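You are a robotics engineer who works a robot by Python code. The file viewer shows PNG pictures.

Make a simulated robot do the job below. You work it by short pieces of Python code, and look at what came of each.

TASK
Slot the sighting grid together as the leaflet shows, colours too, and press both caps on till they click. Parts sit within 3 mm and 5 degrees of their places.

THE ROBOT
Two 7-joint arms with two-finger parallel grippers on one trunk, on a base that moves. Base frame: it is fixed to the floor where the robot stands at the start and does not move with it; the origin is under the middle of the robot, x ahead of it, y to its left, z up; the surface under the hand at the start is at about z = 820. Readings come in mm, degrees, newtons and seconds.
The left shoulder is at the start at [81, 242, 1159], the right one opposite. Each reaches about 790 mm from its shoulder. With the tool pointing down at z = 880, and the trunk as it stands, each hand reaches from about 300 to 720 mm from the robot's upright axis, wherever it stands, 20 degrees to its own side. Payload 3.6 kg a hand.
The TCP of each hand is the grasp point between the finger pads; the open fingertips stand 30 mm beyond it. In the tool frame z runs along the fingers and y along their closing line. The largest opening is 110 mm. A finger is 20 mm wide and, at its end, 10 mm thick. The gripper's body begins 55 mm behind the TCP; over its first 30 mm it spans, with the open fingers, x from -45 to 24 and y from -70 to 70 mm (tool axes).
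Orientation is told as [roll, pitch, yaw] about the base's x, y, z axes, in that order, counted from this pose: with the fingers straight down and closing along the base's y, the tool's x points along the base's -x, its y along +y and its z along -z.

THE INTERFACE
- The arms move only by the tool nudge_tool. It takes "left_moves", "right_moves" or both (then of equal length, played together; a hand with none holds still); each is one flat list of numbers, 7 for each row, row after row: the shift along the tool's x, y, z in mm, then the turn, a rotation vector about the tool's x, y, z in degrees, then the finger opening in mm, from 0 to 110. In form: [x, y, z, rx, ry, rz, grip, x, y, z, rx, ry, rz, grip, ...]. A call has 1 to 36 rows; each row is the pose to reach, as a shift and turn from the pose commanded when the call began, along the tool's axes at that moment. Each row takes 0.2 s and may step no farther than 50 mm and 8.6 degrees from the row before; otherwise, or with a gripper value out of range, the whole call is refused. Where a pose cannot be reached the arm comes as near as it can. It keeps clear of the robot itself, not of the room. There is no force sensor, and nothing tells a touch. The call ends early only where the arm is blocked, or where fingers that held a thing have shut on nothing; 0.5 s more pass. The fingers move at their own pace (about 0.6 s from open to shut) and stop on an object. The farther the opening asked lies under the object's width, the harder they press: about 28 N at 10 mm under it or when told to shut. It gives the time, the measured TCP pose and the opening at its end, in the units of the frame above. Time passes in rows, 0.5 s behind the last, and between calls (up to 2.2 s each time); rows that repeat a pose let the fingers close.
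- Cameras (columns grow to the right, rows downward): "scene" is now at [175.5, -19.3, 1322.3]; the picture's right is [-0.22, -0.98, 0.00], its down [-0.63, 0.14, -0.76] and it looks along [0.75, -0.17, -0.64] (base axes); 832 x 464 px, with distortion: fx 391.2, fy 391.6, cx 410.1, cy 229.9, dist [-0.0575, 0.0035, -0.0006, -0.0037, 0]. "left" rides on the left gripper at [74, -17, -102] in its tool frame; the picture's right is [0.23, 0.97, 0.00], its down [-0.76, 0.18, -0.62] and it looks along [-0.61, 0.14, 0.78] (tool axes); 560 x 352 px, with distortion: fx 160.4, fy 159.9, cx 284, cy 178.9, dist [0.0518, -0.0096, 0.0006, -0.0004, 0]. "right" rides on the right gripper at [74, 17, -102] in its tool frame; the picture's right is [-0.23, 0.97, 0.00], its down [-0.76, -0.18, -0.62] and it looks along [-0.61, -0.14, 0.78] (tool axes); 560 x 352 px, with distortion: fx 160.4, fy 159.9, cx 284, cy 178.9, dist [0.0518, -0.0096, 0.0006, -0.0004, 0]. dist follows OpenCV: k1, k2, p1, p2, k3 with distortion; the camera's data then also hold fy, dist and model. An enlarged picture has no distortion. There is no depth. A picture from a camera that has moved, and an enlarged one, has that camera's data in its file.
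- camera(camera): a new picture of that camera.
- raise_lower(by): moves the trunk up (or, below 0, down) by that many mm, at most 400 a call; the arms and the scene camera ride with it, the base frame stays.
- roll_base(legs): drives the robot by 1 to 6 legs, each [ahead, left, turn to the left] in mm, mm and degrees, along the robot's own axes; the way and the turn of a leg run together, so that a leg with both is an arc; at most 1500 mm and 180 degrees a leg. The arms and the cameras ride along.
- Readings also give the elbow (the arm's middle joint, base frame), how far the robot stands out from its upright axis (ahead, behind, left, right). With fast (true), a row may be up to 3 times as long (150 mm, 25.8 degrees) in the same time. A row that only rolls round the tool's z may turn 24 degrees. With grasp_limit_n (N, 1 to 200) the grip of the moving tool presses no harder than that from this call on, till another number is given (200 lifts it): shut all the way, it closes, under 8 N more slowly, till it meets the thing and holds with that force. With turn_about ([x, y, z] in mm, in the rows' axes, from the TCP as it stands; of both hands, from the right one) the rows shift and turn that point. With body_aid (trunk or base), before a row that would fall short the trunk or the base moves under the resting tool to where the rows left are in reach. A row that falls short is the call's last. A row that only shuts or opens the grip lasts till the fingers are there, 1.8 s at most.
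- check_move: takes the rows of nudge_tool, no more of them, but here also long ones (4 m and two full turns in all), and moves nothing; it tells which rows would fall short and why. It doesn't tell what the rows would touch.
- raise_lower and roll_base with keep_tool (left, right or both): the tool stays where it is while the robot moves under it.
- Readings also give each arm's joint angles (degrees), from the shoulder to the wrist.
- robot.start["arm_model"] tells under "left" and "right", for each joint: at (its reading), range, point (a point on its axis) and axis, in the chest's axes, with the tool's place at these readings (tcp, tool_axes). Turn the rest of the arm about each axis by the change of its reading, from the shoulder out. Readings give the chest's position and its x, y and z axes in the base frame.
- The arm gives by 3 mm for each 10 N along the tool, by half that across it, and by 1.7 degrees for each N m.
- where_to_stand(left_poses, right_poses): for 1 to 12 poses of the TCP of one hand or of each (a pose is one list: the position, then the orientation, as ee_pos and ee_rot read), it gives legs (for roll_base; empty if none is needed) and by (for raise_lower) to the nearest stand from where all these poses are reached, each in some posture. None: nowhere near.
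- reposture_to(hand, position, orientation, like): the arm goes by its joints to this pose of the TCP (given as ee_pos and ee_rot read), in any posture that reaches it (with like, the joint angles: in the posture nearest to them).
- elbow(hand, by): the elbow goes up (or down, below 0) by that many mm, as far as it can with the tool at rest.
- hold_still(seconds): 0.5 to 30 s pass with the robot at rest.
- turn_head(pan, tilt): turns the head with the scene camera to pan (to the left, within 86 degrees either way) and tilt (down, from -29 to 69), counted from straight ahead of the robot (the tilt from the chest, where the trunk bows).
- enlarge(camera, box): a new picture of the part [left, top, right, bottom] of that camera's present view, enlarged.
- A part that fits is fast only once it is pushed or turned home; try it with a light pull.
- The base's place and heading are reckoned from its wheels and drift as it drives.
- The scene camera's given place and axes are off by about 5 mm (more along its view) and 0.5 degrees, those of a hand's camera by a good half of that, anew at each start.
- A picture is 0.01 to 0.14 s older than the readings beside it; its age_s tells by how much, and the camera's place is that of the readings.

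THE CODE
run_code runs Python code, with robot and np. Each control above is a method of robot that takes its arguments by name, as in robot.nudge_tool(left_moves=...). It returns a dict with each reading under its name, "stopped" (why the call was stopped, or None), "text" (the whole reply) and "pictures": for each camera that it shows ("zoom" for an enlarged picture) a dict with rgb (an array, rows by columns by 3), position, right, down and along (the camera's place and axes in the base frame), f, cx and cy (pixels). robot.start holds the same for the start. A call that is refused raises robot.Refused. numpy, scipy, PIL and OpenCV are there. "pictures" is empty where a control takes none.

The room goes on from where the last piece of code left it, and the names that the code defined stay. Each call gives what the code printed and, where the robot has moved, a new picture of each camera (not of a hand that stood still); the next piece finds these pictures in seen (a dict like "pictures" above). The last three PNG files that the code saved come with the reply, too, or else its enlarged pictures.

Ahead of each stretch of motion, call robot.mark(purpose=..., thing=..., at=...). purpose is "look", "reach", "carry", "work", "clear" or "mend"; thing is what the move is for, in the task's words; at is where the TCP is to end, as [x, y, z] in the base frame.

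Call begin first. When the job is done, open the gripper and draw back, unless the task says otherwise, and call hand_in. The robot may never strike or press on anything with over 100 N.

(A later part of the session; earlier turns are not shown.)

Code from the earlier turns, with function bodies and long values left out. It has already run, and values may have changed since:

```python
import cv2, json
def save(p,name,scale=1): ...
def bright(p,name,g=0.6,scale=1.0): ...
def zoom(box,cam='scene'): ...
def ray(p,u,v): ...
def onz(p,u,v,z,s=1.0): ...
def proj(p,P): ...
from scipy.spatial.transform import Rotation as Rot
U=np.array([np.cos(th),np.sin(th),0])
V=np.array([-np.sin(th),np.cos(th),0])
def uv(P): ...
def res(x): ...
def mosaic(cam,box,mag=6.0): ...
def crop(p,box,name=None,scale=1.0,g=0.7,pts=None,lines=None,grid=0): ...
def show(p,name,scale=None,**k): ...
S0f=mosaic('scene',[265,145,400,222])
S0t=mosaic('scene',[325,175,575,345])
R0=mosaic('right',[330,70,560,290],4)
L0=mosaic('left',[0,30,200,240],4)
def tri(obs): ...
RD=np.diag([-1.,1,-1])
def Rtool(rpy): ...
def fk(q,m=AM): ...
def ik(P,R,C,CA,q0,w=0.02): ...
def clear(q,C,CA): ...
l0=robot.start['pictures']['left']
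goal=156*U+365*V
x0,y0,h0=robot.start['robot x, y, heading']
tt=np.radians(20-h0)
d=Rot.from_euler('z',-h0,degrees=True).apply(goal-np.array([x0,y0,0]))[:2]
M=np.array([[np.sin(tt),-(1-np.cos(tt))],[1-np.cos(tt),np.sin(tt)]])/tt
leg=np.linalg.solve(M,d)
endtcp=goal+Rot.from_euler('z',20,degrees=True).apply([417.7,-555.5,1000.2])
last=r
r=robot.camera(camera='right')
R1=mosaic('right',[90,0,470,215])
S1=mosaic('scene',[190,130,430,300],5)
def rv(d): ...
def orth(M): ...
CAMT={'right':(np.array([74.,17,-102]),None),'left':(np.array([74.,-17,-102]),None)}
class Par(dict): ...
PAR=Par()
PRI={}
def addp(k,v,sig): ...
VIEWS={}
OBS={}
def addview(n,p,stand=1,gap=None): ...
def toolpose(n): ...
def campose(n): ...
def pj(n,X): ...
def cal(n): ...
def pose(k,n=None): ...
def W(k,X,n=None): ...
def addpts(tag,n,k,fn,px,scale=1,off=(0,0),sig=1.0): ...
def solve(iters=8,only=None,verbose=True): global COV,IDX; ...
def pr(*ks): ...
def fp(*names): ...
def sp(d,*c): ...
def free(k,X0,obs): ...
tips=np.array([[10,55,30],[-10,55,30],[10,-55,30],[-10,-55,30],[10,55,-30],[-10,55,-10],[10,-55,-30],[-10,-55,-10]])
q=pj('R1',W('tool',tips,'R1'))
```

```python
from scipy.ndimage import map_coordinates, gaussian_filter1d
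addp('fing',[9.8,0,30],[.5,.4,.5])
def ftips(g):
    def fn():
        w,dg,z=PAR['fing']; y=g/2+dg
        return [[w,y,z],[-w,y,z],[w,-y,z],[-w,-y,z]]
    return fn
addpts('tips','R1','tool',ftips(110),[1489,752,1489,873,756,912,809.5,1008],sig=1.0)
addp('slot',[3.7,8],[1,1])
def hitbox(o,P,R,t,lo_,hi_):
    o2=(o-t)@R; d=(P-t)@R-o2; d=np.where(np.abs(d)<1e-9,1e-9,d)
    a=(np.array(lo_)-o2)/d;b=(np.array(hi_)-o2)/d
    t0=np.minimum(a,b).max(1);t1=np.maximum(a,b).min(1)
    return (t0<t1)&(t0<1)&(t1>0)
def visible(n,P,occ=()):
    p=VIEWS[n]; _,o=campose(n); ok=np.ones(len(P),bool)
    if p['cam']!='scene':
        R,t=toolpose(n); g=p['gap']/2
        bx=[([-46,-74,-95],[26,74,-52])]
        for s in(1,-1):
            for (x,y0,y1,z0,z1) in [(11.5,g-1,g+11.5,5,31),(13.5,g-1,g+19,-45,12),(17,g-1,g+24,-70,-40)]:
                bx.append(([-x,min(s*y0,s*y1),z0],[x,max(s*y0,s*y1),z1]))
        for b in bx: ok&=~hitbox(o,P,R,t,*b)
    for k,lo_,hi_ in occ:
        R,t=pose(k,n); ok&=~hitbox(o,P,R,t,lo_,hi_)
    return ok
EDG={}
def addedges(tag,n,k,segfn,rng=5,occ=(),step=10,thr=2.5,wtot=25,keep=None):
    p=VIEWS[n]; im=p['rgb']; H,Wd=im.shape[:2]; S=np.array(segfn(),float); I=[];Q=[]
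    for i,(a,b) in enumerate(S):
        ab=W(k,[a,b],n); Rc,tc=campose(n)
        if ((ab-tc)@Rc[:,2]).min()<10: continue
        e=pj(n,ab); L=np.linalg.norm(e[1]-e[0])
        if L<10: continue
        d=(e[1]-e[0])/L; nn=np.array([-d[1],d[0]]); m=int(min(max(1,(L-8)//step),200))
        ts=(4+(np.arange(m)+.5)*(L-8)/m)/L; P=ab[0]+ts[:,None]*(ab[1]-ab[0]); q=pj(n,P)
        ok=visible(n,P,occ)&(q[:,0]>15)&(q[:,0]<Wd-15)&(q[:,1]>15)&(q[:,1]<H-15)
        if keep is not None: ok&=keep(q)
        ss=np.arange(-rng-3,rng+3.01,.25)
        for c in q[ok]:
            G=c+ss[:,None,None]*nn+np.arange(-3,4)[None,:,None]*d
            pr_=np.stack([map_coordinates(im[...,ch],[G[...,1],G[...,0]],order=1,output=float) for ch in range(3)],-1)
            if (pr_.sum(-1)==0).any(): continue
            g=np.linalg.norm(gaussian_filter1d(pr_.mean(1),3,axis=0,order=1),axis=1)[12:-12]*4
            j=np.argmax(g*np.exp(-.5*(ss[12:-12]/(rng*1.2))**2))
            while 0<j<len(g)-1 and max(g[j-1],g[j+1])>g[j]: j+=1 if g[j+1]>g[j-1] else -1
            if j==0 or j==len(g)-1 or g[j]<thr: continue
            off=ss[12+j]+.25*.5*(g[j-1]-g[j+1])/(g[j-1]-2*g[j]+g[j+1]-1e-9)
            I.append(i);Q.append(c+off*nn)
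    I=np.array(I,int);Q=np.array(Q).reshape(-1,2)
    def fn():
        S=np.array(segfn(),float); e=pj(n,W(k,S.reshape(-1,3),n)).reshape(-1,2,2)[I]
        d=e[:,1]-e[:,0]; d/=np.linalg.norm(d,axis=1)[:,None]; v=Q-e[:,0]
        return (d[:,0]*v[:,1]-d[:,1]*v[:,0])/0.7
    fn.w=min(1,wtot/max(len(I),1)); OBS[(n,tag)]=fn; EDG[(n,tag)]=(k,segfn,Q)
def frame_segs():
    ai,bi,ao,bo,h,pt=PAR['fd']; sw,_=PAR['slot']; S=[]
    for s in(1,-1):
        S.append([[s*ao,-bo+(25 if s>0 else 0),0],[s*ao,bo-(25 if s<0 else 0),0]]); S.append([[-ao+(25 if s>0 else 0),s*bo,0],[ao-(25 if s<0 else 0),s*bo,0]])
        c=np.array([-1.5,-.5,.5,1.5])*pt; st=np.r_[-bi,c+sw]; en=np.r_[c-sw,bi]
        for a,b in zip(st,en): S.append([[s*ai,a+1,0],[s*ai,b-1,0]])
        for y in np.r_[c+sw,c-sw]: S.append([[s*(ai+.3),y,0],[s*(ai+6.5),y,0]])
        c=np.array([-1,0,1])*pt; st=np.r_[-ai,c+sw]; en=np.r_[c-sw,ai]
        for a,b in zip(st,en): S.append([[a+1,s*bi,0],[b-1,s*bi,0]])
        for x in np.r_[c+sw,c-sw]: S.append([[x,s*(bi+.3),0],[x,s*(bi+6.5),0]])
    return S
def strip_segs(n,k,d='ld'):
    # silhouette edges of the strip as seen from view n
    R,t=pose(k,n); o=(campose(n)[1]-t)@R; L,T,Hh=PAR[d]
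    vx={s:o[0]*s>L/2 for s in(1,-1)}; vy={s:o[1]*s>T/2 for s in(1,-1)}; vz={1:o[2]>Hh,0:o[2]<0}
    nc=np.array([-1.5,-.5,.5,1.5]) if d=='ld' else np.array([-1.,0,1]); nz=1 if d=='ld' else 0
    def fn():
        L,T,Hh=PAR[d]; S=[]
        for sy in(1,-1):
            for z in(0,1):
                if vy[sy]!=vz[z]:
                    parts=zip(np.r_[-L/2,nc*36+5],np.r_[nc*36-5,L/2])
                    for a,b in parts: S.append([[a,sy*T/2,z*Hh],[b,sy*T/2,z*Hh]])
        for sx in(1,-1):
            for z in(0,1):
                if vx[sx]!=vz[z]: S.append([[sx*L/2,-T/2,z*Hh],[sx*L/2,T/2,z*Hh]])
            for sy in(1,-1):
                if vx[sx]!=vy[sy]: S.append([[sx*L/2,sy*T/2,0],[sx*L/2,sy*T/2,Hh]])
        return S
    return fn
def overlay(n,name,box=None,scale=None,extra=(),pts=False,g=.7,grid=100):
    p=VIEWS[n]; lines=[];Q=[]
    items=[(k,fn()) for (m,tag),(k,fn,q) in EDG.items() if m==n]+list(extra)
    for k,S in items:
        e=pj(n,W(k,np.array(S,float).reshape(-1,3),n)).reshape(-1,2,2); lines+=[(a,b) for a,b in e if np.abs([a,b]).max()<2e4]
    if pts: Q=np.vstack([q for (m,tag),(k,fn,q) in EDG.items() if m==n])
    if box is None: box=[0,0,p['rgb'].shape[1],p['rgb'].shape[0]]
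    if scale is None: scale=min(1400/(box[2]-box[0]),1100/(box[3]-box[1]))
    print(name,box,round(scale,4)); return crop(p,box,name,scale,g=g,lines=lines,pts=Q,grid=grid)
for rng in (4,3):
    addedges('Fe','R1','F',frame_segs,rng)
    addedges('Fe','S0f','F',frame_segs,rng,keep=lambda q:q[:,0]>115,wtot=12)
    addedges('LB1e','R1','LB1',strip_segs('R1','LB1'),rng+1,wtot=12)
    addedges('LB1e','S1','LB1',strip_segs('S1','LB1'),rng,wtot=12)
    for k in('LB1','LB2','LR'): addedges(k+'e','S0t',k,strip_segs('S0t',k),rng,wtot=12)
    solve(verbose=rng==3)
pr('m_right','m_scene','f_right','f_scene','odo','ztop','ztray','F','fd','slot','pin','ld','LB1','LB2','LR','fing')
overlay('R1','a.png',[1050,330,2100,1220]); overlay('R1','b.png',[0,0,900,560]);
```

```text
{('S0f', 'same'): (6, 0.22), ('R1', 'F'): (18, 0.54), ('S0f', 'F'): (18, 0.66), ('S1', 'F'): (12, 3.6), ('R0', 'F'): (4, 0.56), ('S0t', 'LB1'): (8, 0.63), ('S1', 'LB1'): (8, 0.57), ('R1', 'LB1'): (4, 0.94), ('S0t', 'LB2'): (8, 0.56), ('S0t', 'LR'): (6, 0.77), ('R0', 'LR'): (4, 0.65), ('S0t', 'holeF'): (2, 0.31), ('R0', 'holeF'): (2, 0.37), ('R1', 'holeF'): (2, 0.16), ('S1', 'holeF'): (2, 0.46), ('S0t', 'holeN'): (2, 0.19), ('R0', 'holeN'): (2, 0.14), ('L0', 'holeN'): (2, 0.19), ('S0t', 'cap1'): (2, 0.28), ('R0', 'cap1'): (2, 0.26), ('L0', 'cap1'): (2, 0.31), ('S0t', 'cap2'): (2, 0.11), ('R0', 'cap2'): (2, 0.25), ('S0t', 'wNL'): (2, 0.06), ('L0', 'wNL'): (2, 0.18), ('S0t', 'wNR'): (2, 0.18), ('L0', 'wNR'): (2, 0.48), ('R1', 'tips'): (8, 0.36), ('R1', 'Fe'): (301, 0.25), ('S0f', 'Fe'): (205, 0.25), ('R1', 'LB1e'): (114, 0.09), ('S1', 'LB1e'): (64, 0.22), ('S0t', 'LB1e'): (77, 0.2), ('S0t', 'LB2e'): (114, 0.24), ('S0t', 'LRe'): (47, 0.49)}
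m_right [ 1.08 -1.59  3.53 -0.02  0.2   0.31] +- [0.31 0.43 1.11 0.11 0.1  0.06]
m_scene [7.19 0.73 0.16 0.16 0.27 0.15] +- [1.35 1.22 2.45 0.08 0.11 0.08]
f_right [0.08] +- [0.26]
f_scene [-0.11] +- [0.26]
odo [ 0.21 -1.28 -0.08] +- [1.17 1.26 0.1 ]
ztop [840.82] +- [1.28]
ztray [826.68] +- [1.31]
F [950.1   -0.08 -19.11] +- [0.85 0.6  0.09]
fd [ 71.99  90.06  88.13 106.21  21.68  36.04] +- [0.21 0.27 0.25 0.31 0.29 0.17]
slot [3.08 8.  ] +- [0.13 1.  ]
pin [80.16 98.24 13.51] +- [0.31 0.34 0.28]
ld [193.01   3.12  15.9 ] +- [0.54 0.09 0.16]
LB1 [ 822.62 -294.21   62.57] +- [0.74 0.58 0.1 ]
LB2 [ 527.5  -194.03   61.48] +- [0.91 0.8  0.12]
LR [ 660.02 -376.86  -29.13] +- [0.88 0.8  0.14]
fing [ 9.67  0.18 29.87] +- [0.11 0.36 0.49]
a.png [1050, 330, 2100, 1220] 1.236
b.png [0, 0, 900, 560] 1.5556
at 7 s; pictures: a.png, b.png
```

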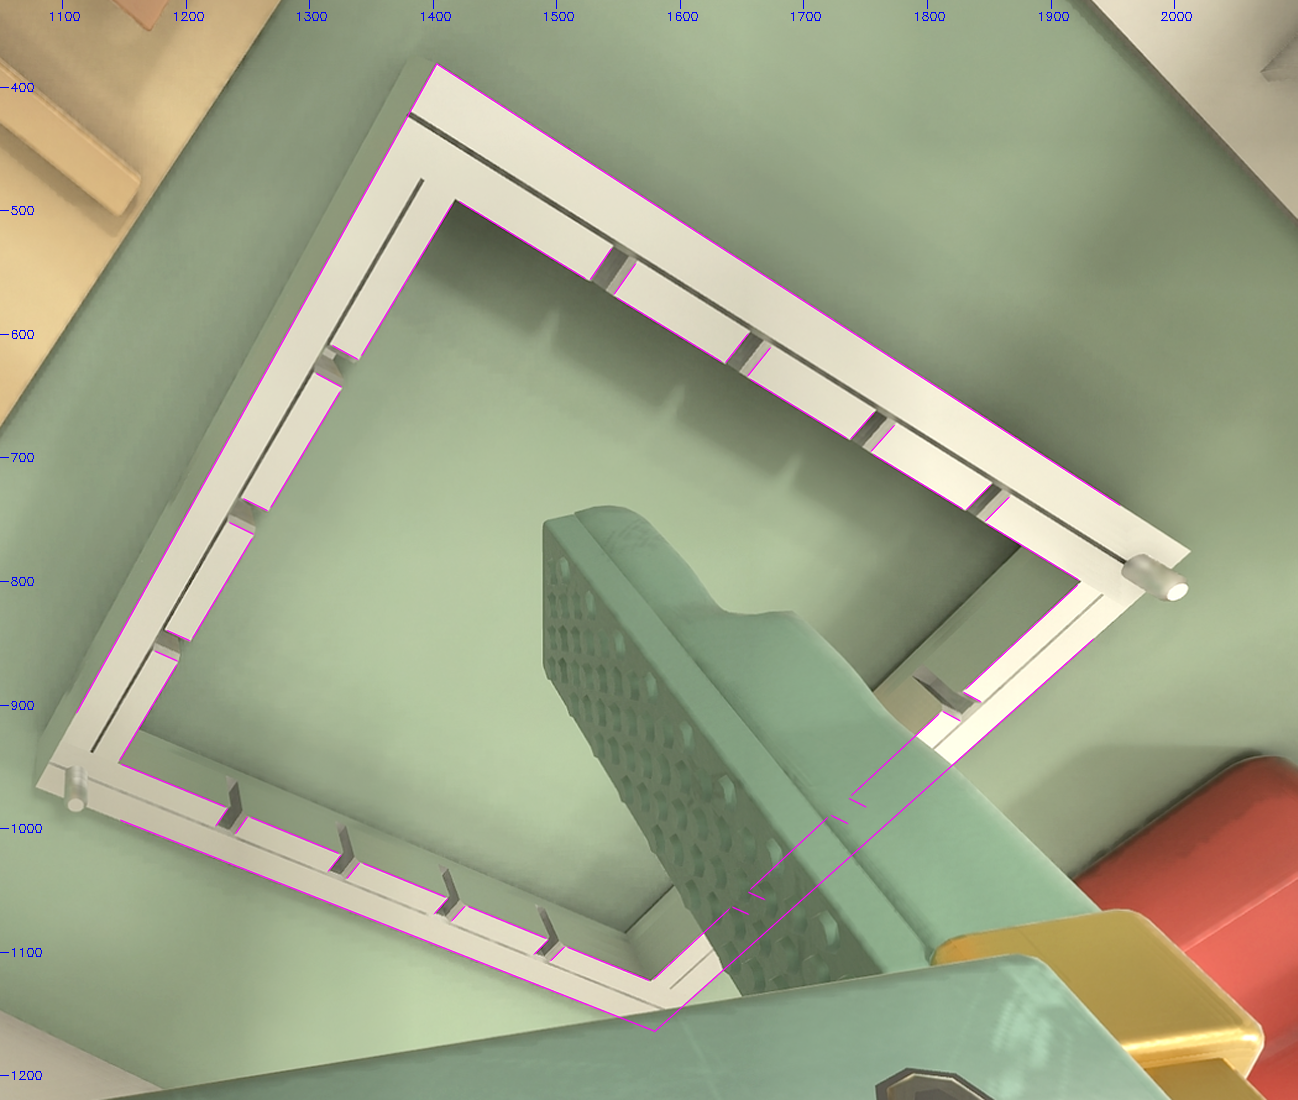

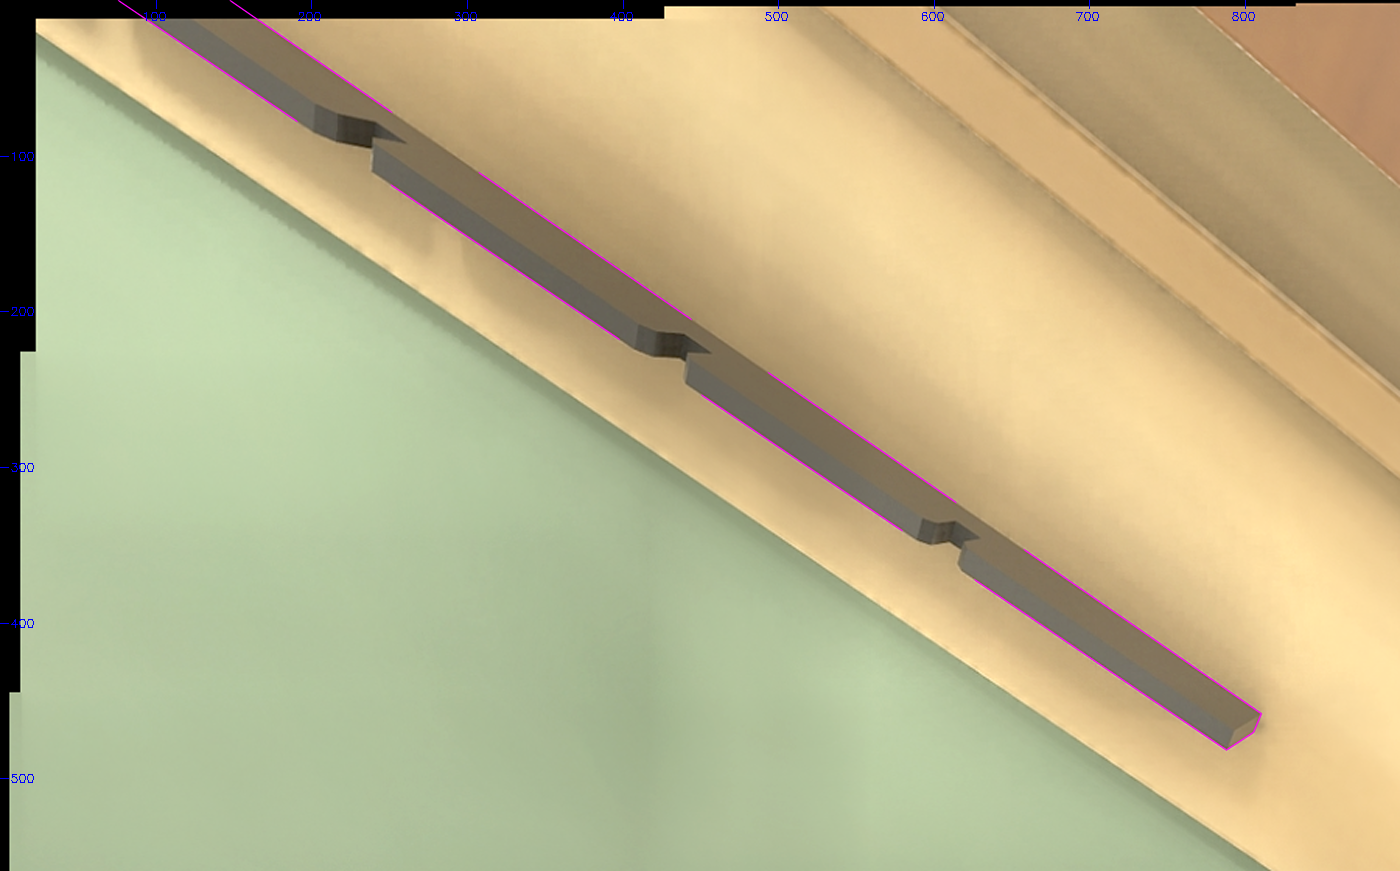

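```python
def rpy_of(R): return Rot.from_matrix(R@RD).as_euler('xyz',degrees=True)
print(R1['tcp'],rpy_of(R1['Rt']))
CMD=np.r_[R1['tcp'][:2],1000.5,0,0,20.3,110.]
def path(wps,blend=30,v=42,w=7.8,nmin=1):
    Pp=[CMD.copy()]+[np.array(x,float) for x in wps]; D=[Pp[0]]
    for i in range(1,len(Pp)-1):
        a,b,c=Pp[i-1],Pp[i],Pp[i+1]; la=np.linalg.norm((b-a)[:3])+1e-6; lc=np.linalg.norm((c-b)[:3])+1e-6
        bl=blend[i-1] if np.ndim(blend) else blend
        p0=b+(a-b)*min(bl/la,.5); p2=b+(c-b)*min(bl/lc,.5)
        D+=[(1-t)**2*p0+2*t*(1-t)*b+t*t*p2 for t in np.linspace(0,1,12)]
    D=np.array(D+[Pp[-1]]); dd=np.diff(D,axis=0)
    s=np.r_[0,np.cumsum(np.maximum(np.linalg.norm(dd[:,:3],axis=1)/v,np.linalg.norm(dd[:,3:6],axis=1)/w)+1e-9)]
    n=max(nmin,int(np.ceil(s[-1]+min(2,max(s[-1],0.5))))); ramp=min(2,n/2)
    t=np.linspace(0,n,n*20+1); vel=np.clip(np.minimum(t,n-t)/ramp,0,1); c=np.r_[0,np.cumsum((vel[1:]+vel[:-1]))]; c=c/c[-1]*s[-1]
    return np.stack([np.interp(c[20::20],s,D[:,j]) for j in range(7)],1)
def torows(S,base=None):
    base=CMD if base is None else base
    R0_=Rtool(base[3:6]); rows=[]
    for s in S: rows+=list(R0_.T@(s[:3]-base[:3]))+list(Rot.from_matrix(R0_.T@Rtool(s[3:6])).as_rotvec(degrees=True))+[min(110,max(0,s[6]))]
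    return [round(float(x),4) for x in rows]
def chk(S): 
    t=robot.check_move(right_moves=torows(S))['text']; return t
def leafclear(r):
    return clear(np.array(r['right_joint angles']),np.array(r['chest position']),np.array(r['chest axes']).T)[0]
def run(S,check=True,**kw):
    global CMD,last
    S=np.atleast_2d(S)
    if check:
        t=chk(S)
        if not t.startswith('every row is in reach'): raise RuntimeError(t)
    r=robot.nudge_tool(right_moves=torows(S),**kw); last=r; CMD=S[-1].copy()
    e=np.array(r['right_ee_rot'])-CMD[3:6]; e=(e+180)%360-180
    print('rows',len(S),'t',r['t'],'stopped',r['stopped'],'pos',r['right_ee_pos'],'err',np.array(r['right_ee_pos'])-CMD[:3],e,'gap',r['right_finger_gap'])
    print('   q',r['right_joint angles'],'elbow',uv(r['right_elbow']).round(0),'leaflet',round(leafclear(r)),'base',r['robot x, y, heading'],'chest',r['chest position'])
    if r['stopped']: print(r['text']); raise RuntimeError('stopped')
    return r
def look(n,box=[90,0,470,215],mag=6):
    p=mosaic('right',box,mag); addview(n,p,1,float(last['right_finger_gap'])); p['cmd']=CMD.copy()
    e=(rpy_of(p['Rt'])-CMD[3:6]+180)%360-180; print(n,'tcp',p['tcp'],'err',p['tcp']-CMD[:3],e); return p
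x,y,yw=PAR['LB1']
robot.mark(purpose='reach',thing='black long strip',at=[float(x),float(y),861])
run(path([[x,y,935,0,0,yw,26],[x,y,892,0,0,yw,24]],blend=40))
look('A1'); overlay('A1','a.png',extra=[('LB1',strip_segs('A1','LB1')()),('F',frame_segs())]);
```

```text
[ 893.96 -128.08 1001.25] [-0.06  0.05 20.24]
rows 9 t 9.0 stopped None pos [821.4, -296.0, 893.3] err [-1.22 -1.79  1.3 ] [ 0.1   0.1  -0.07] gap 24.0
   q [54.7, 102.2, -71.6, 79.9, -98.1, 78.5, 91.8] elbow [ 612.   36. 1193.] leaflet 300 base [308.6, 244.4, 20.2] chest [366.6, 268.5, 1161.1]
A1 tcp [ 822.88 -293.95  893.3 ] err [0.27 0.26 1.3 ] [ 0.07  0.14 -0.04]
a.png [0, 0, 2214, 1247] 0.6323
at 9 s; pictures: scene, right, a.png
```

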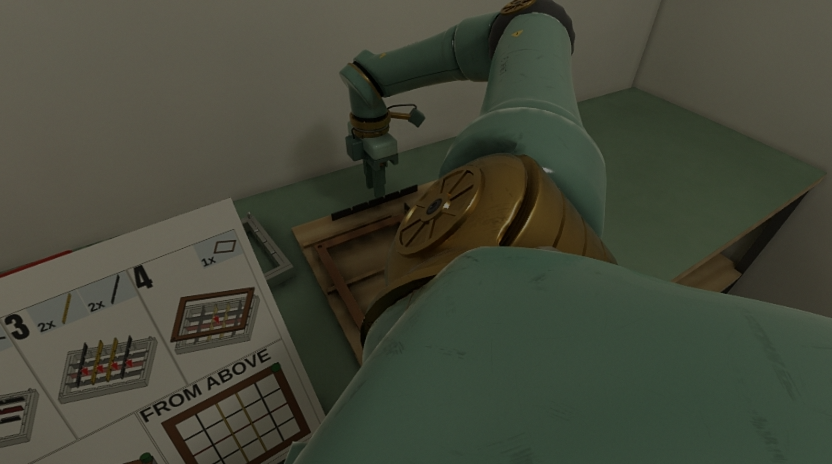

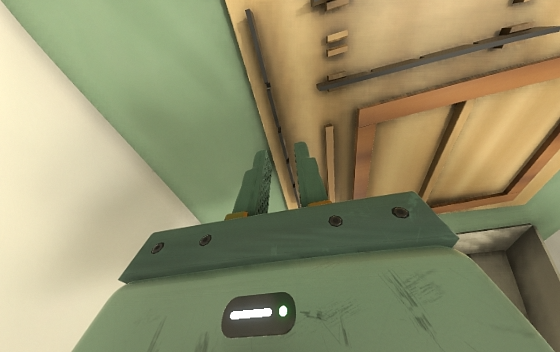

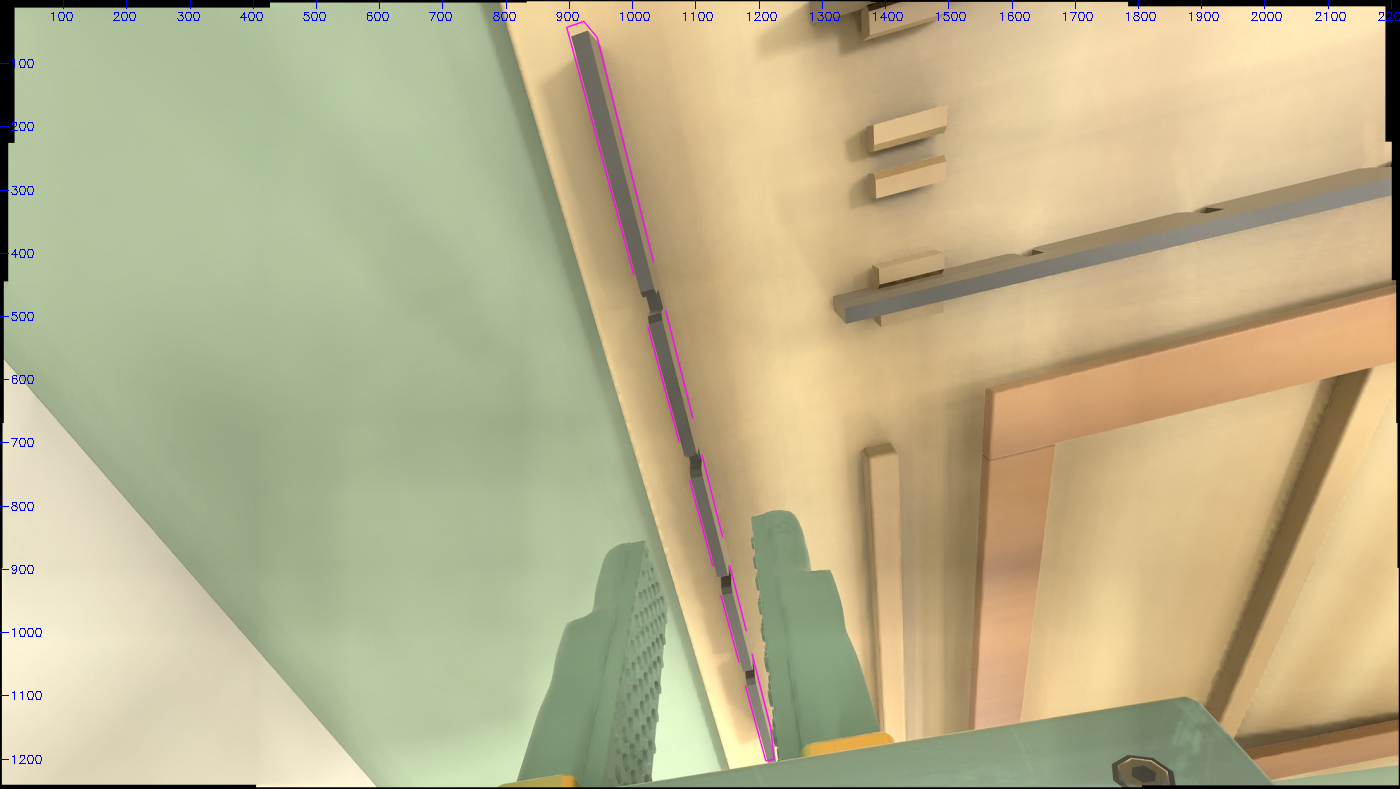

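```python
print(L0['tcp'],R0['tcp'])
addp('notch',[3.1],[1])
def notch_segs():
    L,T,Hh=PAR['ld']; w=PAR['notch'][0]; pt=PAR['fd'][5]
    return [[[c*pt+s*w,-T/2,Hh],[c*pt+s*w,T/2,Hh]] for c in(-1.5,-.5,.5,1.5) for s in(1,-1)]
crop(A1,[860,20,1160,540],'b.png',2,grid=50); crop(A1,[1000,680,1300,1230],'c.png',2,grid=50)
addpts('LB1','A1','LB1',sp('ld',(-1,-1,1),(-1,1,1)),[571,36,588,31],.6323,sig=1.5)
solve(verbose=False)
for rng in(5,3):
    addedges('LB1e','A1','LB1',strip_segs('A1','LB1'),rng); addedges('LB1n','A1','LB1',notch_segs,rng,step=4,thr=1.5,wtot=8)
    solve(verbose=['A1'])
pr('m_right','f_right','ztop','ztray','F','fd','ld','LB1','notch','n_A1','n_R1')
overlay('A1','a.png',[800,0,1400,1240],1);
```

```text
[ 469.37  228.93 1099.06] [ 417.89 -553.26 1000.5 ]
Traceback (most recent call last):
  File "code14", line 7, in <module>
    crop(A1,[860,20,1160,540],'b.png',2,grid=50); crop(A1,[1000,680,1300,1230],'c.png',2,grid=50)
         ^^
NameError: name 'A1' is not defined
at 9 s; pictures: none, as the robot has not moved
```

```python
A1=VIEWS['A1']
addpts('LB1','A1','LB1',sp('ld',(-1,-1,1),(-1,1,1)),[571,36,588,31],.6323,sig=1.5)
solve(verbose=False)
for rng in(5,3):
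    addedges('LB1e','A1','LB1',strip_segs('A1','LB1'),rng); addedges('LB1n','A1','LB1',notch_segs,rng,step=4,thr=1.5,wtot=8)
    solve(verbose=['A1'])
pr('m_right','f_right','ztop','ztray','F','fd','ld','LB1','notch','n_A1','n_R1')
overlay('A1','a.png',[800,0,1400,1240],1);
```

```text
{('A1', 'LB1'): (4, 0.48), ('A1', 'LB1e'): (150, 0.63), ('A1', 'LB1n'): (15, 0.44)}
{('A1', 'LB1'): (4, 0.48), ('A1', 'LB1e'): (148, 0.21), ('A1', 'LB1n'): (15, 0.41)}
m_right [ 0.97 -1.56  2.9  -0.03  0.24  0.34] +- [0.29 0.41 0.95 0.1  0.09 0.06]
f_right [0.08] +- [0.23]
ztop [842.34] +- [0.93]
ztray [828.34] +- [0.9]
F [949.37  -0.16 -19.09] +- [0.61 0.58 0.08]
fd [ 71.77  89.82  87.86 105.93  21.58  35.94] +- [0.17 0.23 0.2  0.26 0.29 0.09]
ld [192.45   3.09  15.89] +- [0.41 0.05 0.12]
LB1 [ 822.33 -293.39   62.6 ] +- [0.43 0.35 0.08]
notch [3.06] +- [0.04]
n_A1 [-0.12 -0.23 -0.13  0.    0.01 -0.02] +- [0.29 0.32 0.31 0.07 0.07 0.06]
n_R1 [0.04 0.24 0.04 0.   0.   0.02] +- [0.3  0.32 0.31 0.06 0.06 0.05]
a.png [800, 0, 1400, 1240] 1
at 9 s; pictures: a.png
```

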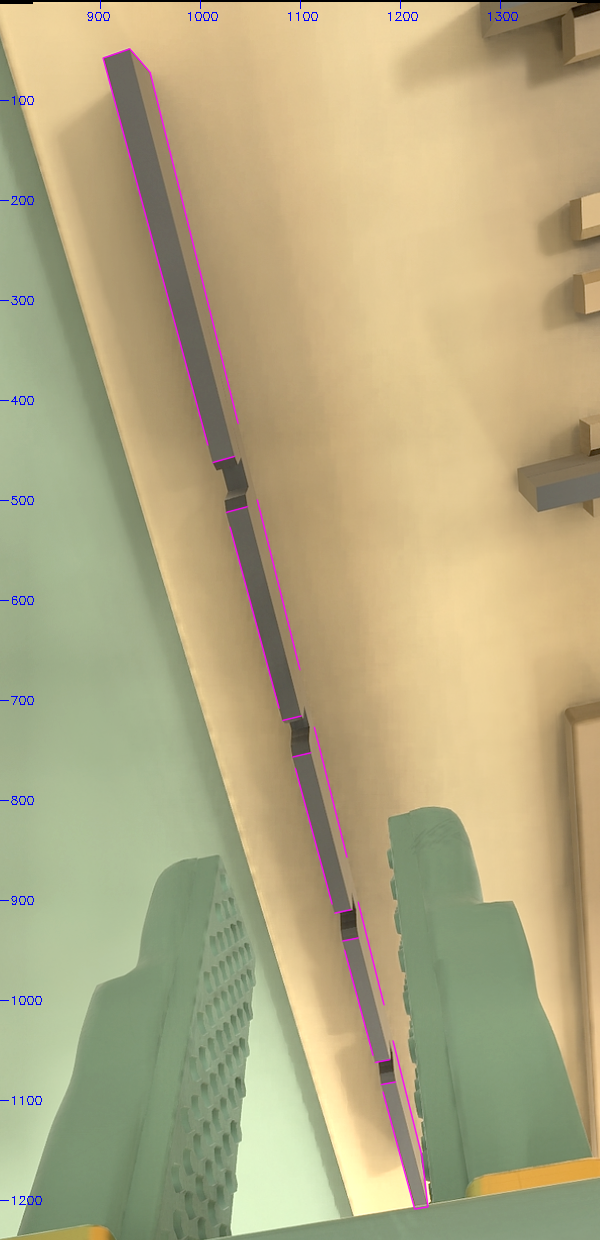

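```python
PRI['fd']=(np.array([72,90,88.1,106.1,22,36.]),np.array([.05,.05,.5,.5,2,.02]))
PRI['ld']=(np.array([193,3,16.]),np.array([1,.1,.1]))
solve(verbose=False); pr('m_right','f_right','ztop','ztray','F','fd','ld','LB1')
def wrap(a): return (np.array(a)+180)%360-180
def bias(n):
    R,t=toolpose(n); c=VIEWS[n]['cmd']; return np.r_[t-c[:3],wrap(rpy_of(R)-c[3:6])]
print('bias',bias('A1'))
g=np.r_[W('LB1',[-7,0,34])[0],0,0,PAR['LB1'][2]]-bias('A1'); print(g)
S=path([np.r_[g,20]],v=20)
run(np.vstack([S,np.r_[g,0]]))
A2=look('A2',[200,0,370,215]); addp('h_1',[7,0,-34,0,0,0],[3,1,3,1,2,.5])
overlay('A2','a.png',extra=[('h_1',strip_segs('A2','h_1')()+notch_segs())]);
```

```text
m_right [ 1.08 -1.66  2.66 -0.08  0.2   0.33] +- [0.27 0.41 0.93 0.09 0.09 0.06]
f_right [0.08] +- [0.23]
ztop [842.05] +- [0.89]
ztray [828.16] +- [0.88]
F [949.78   0.17 -19.1 ] +- [0.52 0.38 0.08]
fd [ 71.98  90.    88.08 106.14  21.62  36.  ] +- [0.05 0.05 0.09 0.11 0.29 0.02]
ld [192.75   3.06  15.97] +- [0.22 0.04 0.08]
LB1 [ 822.36 -293.49   62.58] +- [0.43 0.34 0.08]
bias [ 0.14 -0.07  1.11  0.07  0.15 -0.06]
[ 818.99 -299.63  861.04   -0.07   -0.15   62.63]
rows 5 t 10.6 stopped None pos [818.3, -301.1, 861.3] err [-0.69 -1.47  0.26] [ 0.07  0.05 -0.13] gap 2.1
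   q [53.7, 100.2, -75.9, 77.5, -94.1, 72.0, 92.0] elbow [ 614.   42. 1186.] leaflet 299 base [308.6, 244.4, 20.2] chest [366.6, 268.5, 1161.1]
A2 tcp [ 819.36 -300.5   862.38] err [ 0.36 -0.87  1.33] [ 0.01 -0.13 -0.22]
a.png [0, 0, 1022, 1247] 0.8821
at 11 s; pictures: scene, right, a.png
```

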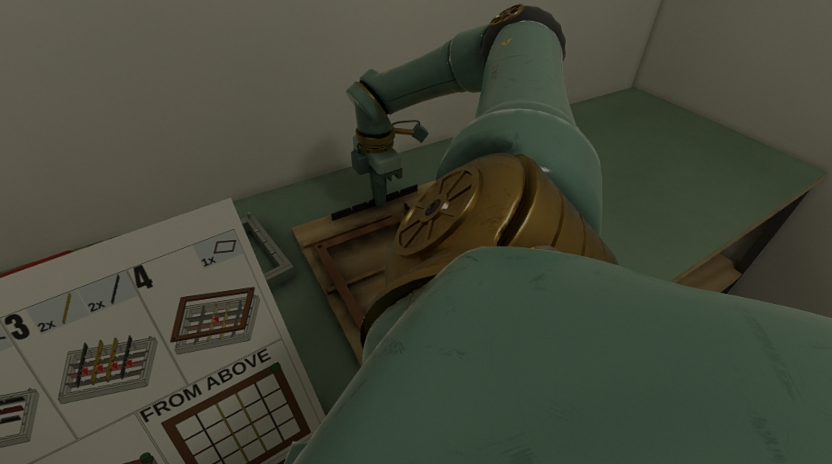

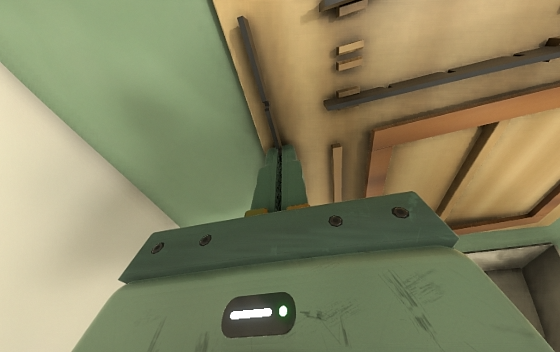

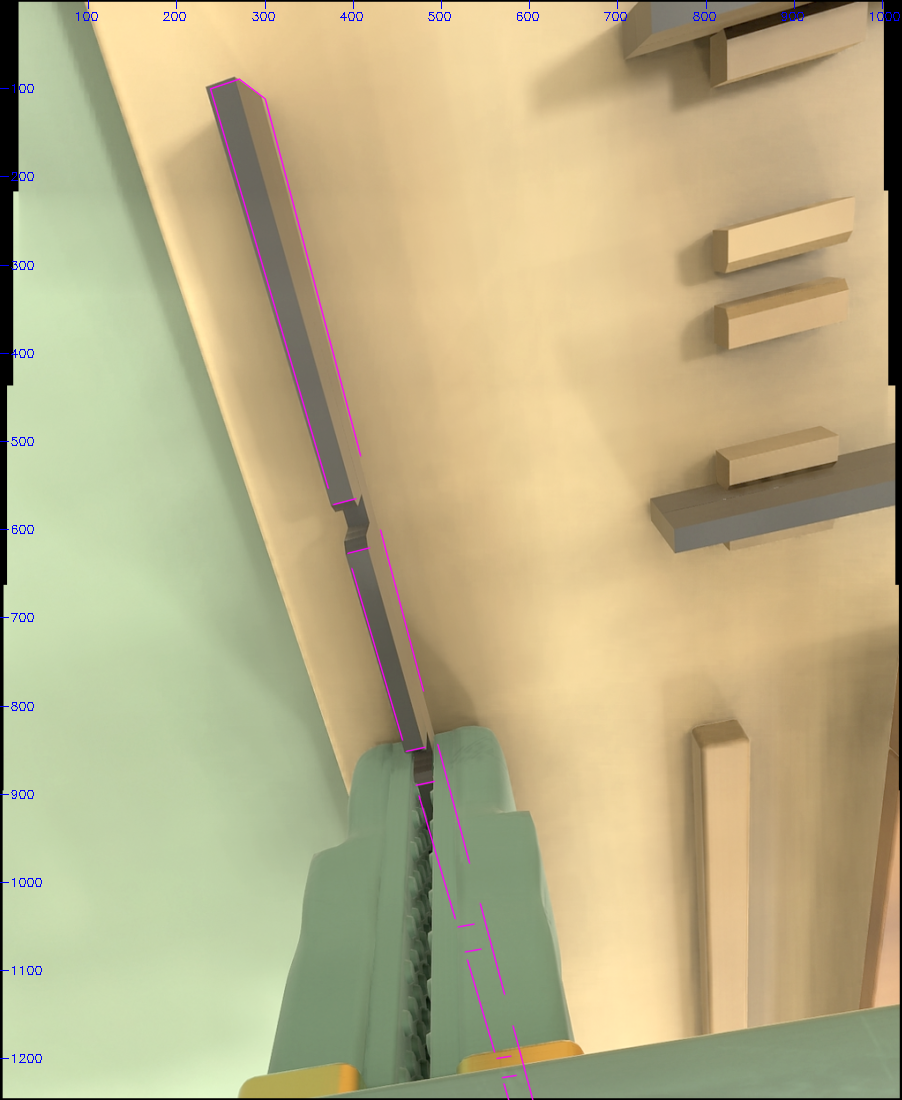

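```python
def fit_held(n,k,d='ld',rngs=(6,3)):
    for rng in rngs:
        addedges(k+'e',n,k,strip_segs(n,k,d),rng)
        if d=='ld': addedges(k+'n',n,k,notch_segs,rng,step=4,thr=1.5,wtot=8)
        solve(only=[k],verbose=False)
fit_held('A2','h_1'); pr('h_1')
def place_tcp(k,a,b,dz,dyaw):
    # tool pose (x,y,z,r,p,y) that puts the held part's origin at frame (a,b,dz), turned dyaw to the frame
    RF,tF=pose('F'); Rp=RF@rv([0,0,dyaw]); tp=tF+RF@np.array([a,b,dz]); v=PAR[k]
    Ru=Rp@Rot.from_euler('xyz',v[3:],degrees=True).as_matrix().T
    e=Rot.from_matrix(Ru).as_euler('xyz',degrees=True); y0=PAR['F'][2]+dyaw-v[5]; e[2]=y0+wrap(e[2]-y0)
    return np.r_[tp-Ru@v[:3],e]
T=place_tcp('h_1',36,0,7,90); T[3]=0; print(T); T[2]-=1
robot.mark(purpose='carry',thing='black long strip',at=(T[:3]-[0,0,23]).round(0).tolist())
run(path([np.r_[CMD[:2],925,CMD[3:]],np.r_[T[:2],925,T[3:],0],np.r_[T,0]],blend=[30,25]))
A3=look('A3',[60,0,520,225]); overlay('A3','a.png',extra=[('h_1',strip_segs('A3','h_1')()+notch_segs()),('F',frame_segs())]);
```

```text
h_1 [  6.81  -0.05 -33.4    0.1    0.24   0.1 ] +- [0.07 0.07 0.27 0.12 0.25 0.06]
[981.41 -18.14 882.42   0.    -0.24  70.8 ]
rows 12 t 14.1 stopped None pos [981.6, -18.8, 883.0] err [ 0.19 -0.66  1.58] [ 0.   -0.16 -0.1 ] gap 2.1
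   q [68.5, 58.3, -55.9, 71.0, -142.7, 110.5, 101.6] elbow [ 690.  214. 1077.] leaflet 159 base [308.7, 244.4, 20.2] chest [366.7, 268.6, 1161.4]
A3 tcp [980.48 -18.08 882.35] err [-0.93  0.06  0.93] [ 0.02 -0.19 -0.16]
a.png [0, 0, 2644, 1307] 0.5295
at 14 s; pictures: scene, right, a.png
```

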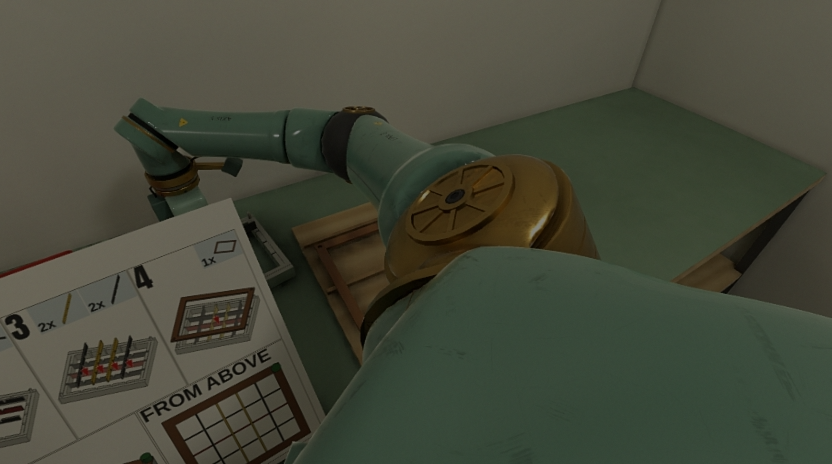

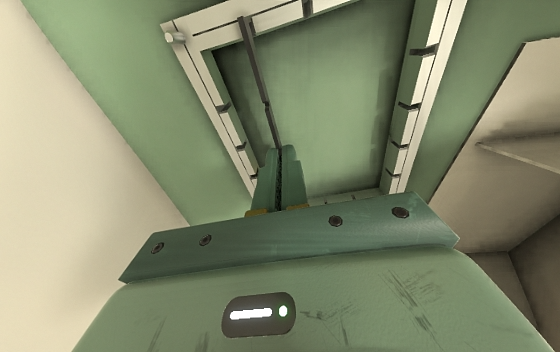

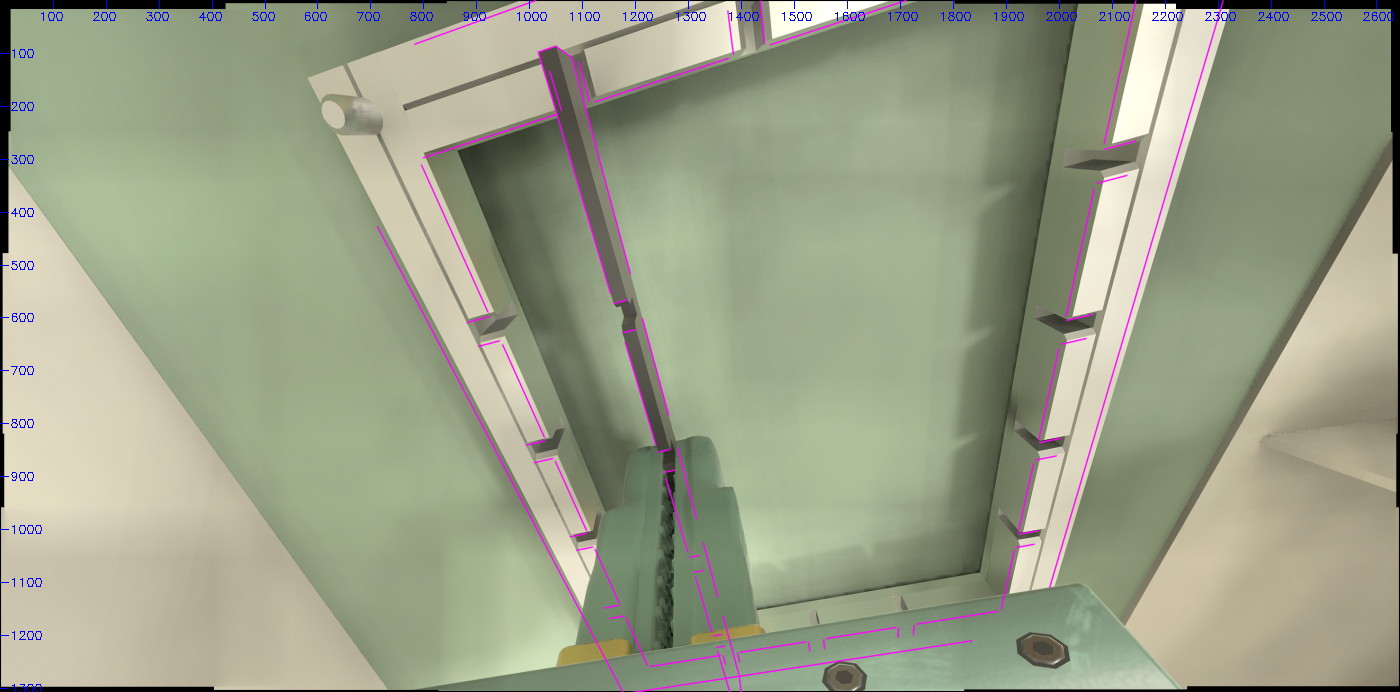

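```python
def loosen():
    for k in PRI:
        if k.startswith('n_'): PRI[k]=(np.zeros(6),np.array([.6,.6,.6,.1,.1,.1]))
loosen()
def sbox(k,d='ld',m=1.0):
    L,T,Hh=PAR[d]; return (k,[-L/2-m,-T/2-m,-m],[L/2+m,T/2+m,Hh+m])
def fit_frame(n,occ,k='F',rngs=(14,8,4,3)):
    for rng in rngs:
        addedges('Fe',n,k,frame_segs,rng,occ=occ,thr=3 if rng>5 else 2.5); solve(only=['n_'+n]+([k] if k!='F' else []),verbose=False)
def rel(n,k,d='ld',F='F'):
    RF,tF=pose(F); L=PAR[d][0]; e=(W(k,[[-L/2,0,0],[L/2,0,0]],n)-tF)@RF
    print('ends in frame',e[0],e[1],'centre',e.mean(0)); return e
fit_frame('A3',[sbox('h_1')]); fit_held('A3','h_1',rngs=(3,))
solve(verbose=['A1','A2','A3','R1']); pr('m_right','f_right','ztop','ztray','F','fd','ld','h_1','n_A3','n_A1','n_R1')
rel('A3','h_1'); print(bias('A3'))
overlay('A3','a.png',[550,0,2350,1250]);
```

```text
{('R1', 'F'): (18, 0.6), ('R1', 'LB1'): (4, 0.9), ('R1', 'holeF'): (2, 0.14), ('R1', 'tips'): (8, 0.37), ('R1', 'Fe'): (301, 0.21), ('R1', 'LB1e'): (114, 0.13), ('A1', 'LB1'): (4, 0.51), ('A1', 'LB1e'): (148, 0.21), ('A1', 'LB1n'): (15, 0.41), ('A2', 'h_1e'): (126, 0.18), ('A2', 'h_1n'): (11, 0.78), ('A3', 'Fe'): (463, 0.14), ('A3', 'h_1e'): (126, 0.2), ('A3', 'h_1n'): (11, 0.76)}
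m_right [ 1.06 -1.6   3.01 -0.04  0.21  0.29] +- [0.25 0.39 0.91 0.08 0.08 0.06]
f_right [0.05] +- [0.19]
ztop [841.84] +- [0.9]
ztray [827.8] +- [0.92]
F [949.15   0.25 -19.05] +- [0.49 0.44 0.08]
fd [ 71.98  90.    88.08 106.08  21.65  36.  ] +- [0.04 0.04 0.06 0.07 0.29 0.02]
ld [192.75   3.06  15.97] +- [0.21 0.04 0.08]
h_1 [  7.01  -0.07 -33.45   0.05   0.12   0.16] +- [0.43 0.14 0.86 0.16 0.26 0.09]
n_A3 [ 0.96  0.17 -0.03 -0.01 -0.02  0.02] +- [0.41 0.4  0.38 0.07 0.08 0.06]
n_A1 [-0.5  -0.54 -0.28  0.01  0.   -0.01] +- [0.41 0.4  0.42 0.09 0.09 0.07]
n_R1 [-0.43  0.48  0.24  0.01  0.02  0.03] +- [0.39 0.41 0.4  0.07 0.08 0.06]
ends in frame [ 36.34 -95.73   6.57] [36.76 97.01  7.61] centre [36.55  0.64  7.09]
[ 0.03  0.23  0.9  -0.   -0.19 -0.14]
a.png [550, 0, 2350, 1250] 0.7778
at 14 s; pictures: a.png
```

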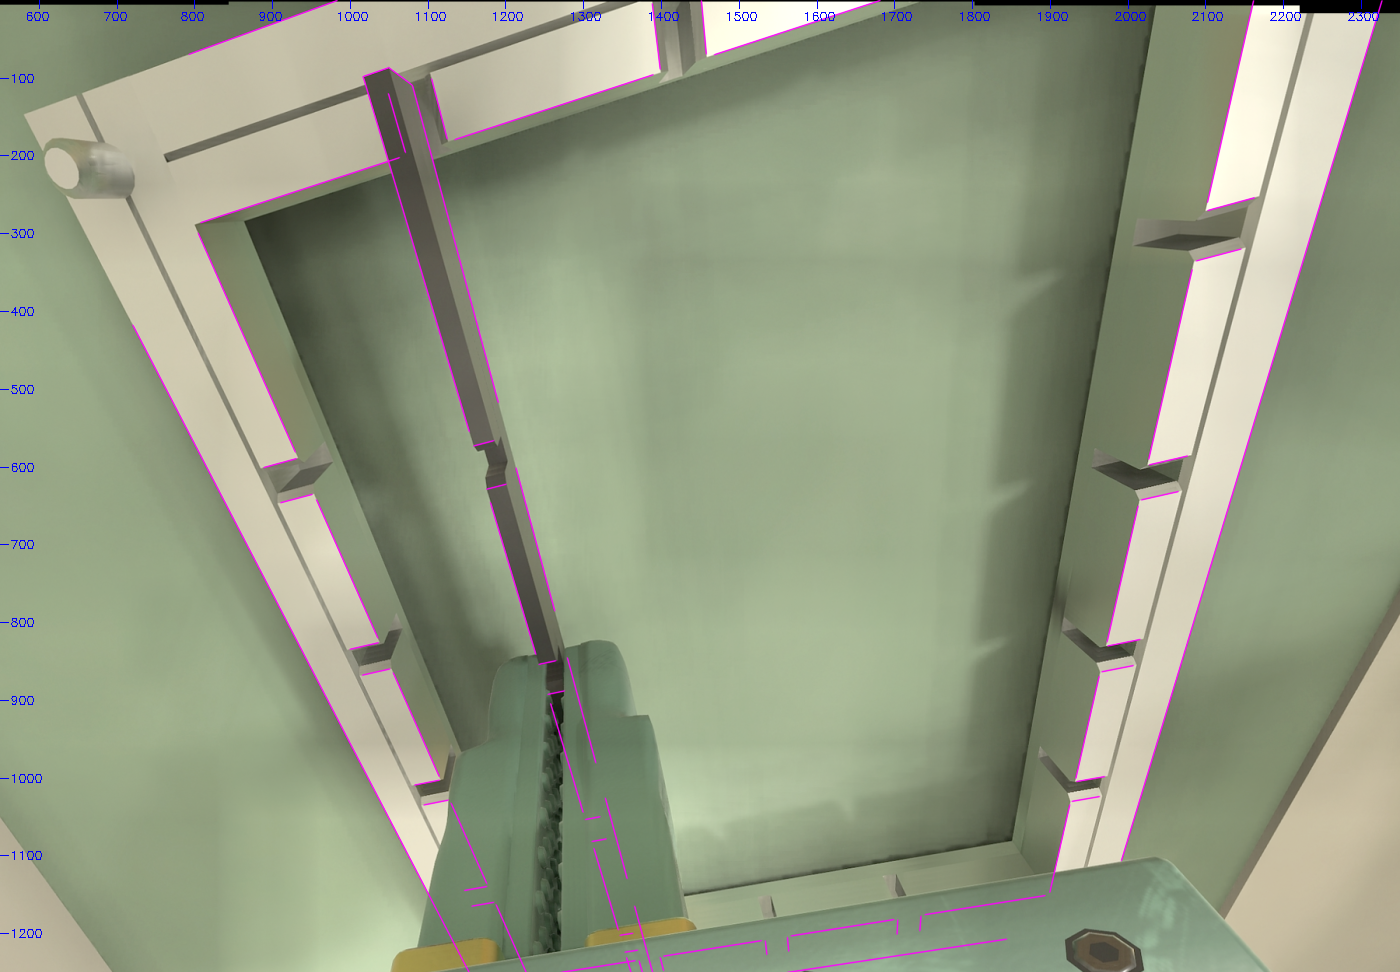

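```python
def onplane(n,u,v,k,axis,val):
    o,d=ray(cal(n),u,v); R,t=pose(k,n); o=(o-t)@R; d=d@R; return o+d*(val-o[axis])/d[axis]
print('slot floor',onplane('A3',550+1138/.7778,220/.7778,'F',0,-72),onplane('A3',550+1132/.7778,245/.7778,'F',0,-72))
def insert(n,k,a,b,dyaw,depth=-16,pitchw=0.6):
    bs=bias(n); T1=place_tcp(k,a,b,2.5,dyaw)-bs; T2=place_tcp(k,a,b,depth,dyaw)-bs
    for T in(T1,T2): T[3]=-bs[3]; T[5]=CMD[5]+wrap(T[5]-CMD[5])
    print('shift',T1-CMD[:6])
    S=[np.r_[CMD[:6]+(T1-CMD[:6])*np.array([1,1,.45,1,1,1]),CMD[6]]]+[np.r_[T1+(T2-T1)*s,CMD[6]] for s in (0,.17,.38,.62,.85,1)]
    return run(np.array(S))
insert('A3','h_1',36,0,90)
def newheld(k,old): addp(k,PAR[old],[2,.3,2,.5,2,.3])
A4=look('A4',[130,0,480,215]); newheld('h_1b','h_1')
fit_frame('A4',[sbox('h_1b')]); fit_held('A4','h_1b'); solve(verbose=['A4']); pr('F','h_1','h_1b','n_A4'); rel('A4','h_1b'); print(bias('A4'))
overlay('A4','a.png'); crop(A4,[500,0,1100,350],'b.png',2);
```

```text
slot floor [-72.   -55.64 -16.03] [-72.   -52.24 -16.42]
shift [-0.68 -0.25 -4.55  0.    0.31  0.12]
rows 7 t 15.9 stopped None pos [981.0, -20.3, 860.1] err [ 0.27 -1.91  1.73] [-0.   -0.17 -0.23] gap 2.1
   q [65.9, 57.2, -55.5, 69.6, -142.5, 107.4, 102.6] elbow [ 689.  215. 1067.] leaflet 158 base [308.6, 244.4, 20.2] chest [366.5, 268.7, 1161.4]
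A4 tcp [980.15 -18.8  861.49] err [-0.58 -0.41  3.12] [ 0.09 -0.08 -0.22]
{('A4', 'Fe'): (454, 0.19), ('A4', 'h_1be'): (107, 0.41), ('A4', 'h_1bn'): (11, 0.07)}
F [949.01   0.08 -19.06] +- [0.34 0.37 0.07]
h_1 [  7.07  -0.08 -33.62   0.02   0.19   0.13] +- [0.38 0.12 0.76 0.15 0.26 0.08]
h_1b [  7.21   0.01 -33.1    0.07  -0.36   0.27] +- [0.39 0.13 0.76 0.17 0.35 0.09]
n_A4 [ 0.15  0.17 -0.84 -0.05 -0.06 -0.  ] +- [0.26 0.26 0.26 0.05 0.06 0.05]
ends in frame [ 35.74 -96.59 -15.64] [ 35.62  96.07 -14.48] centre [ 35.68  -0.26 -15.06]
[-0.43 -0.24  2.29  0.03 -0.06 -0.23]
a.png [0, 0, 2048, 1247] 0.6836
at 16 s; pictures: scene, right, a.png, b.png
```

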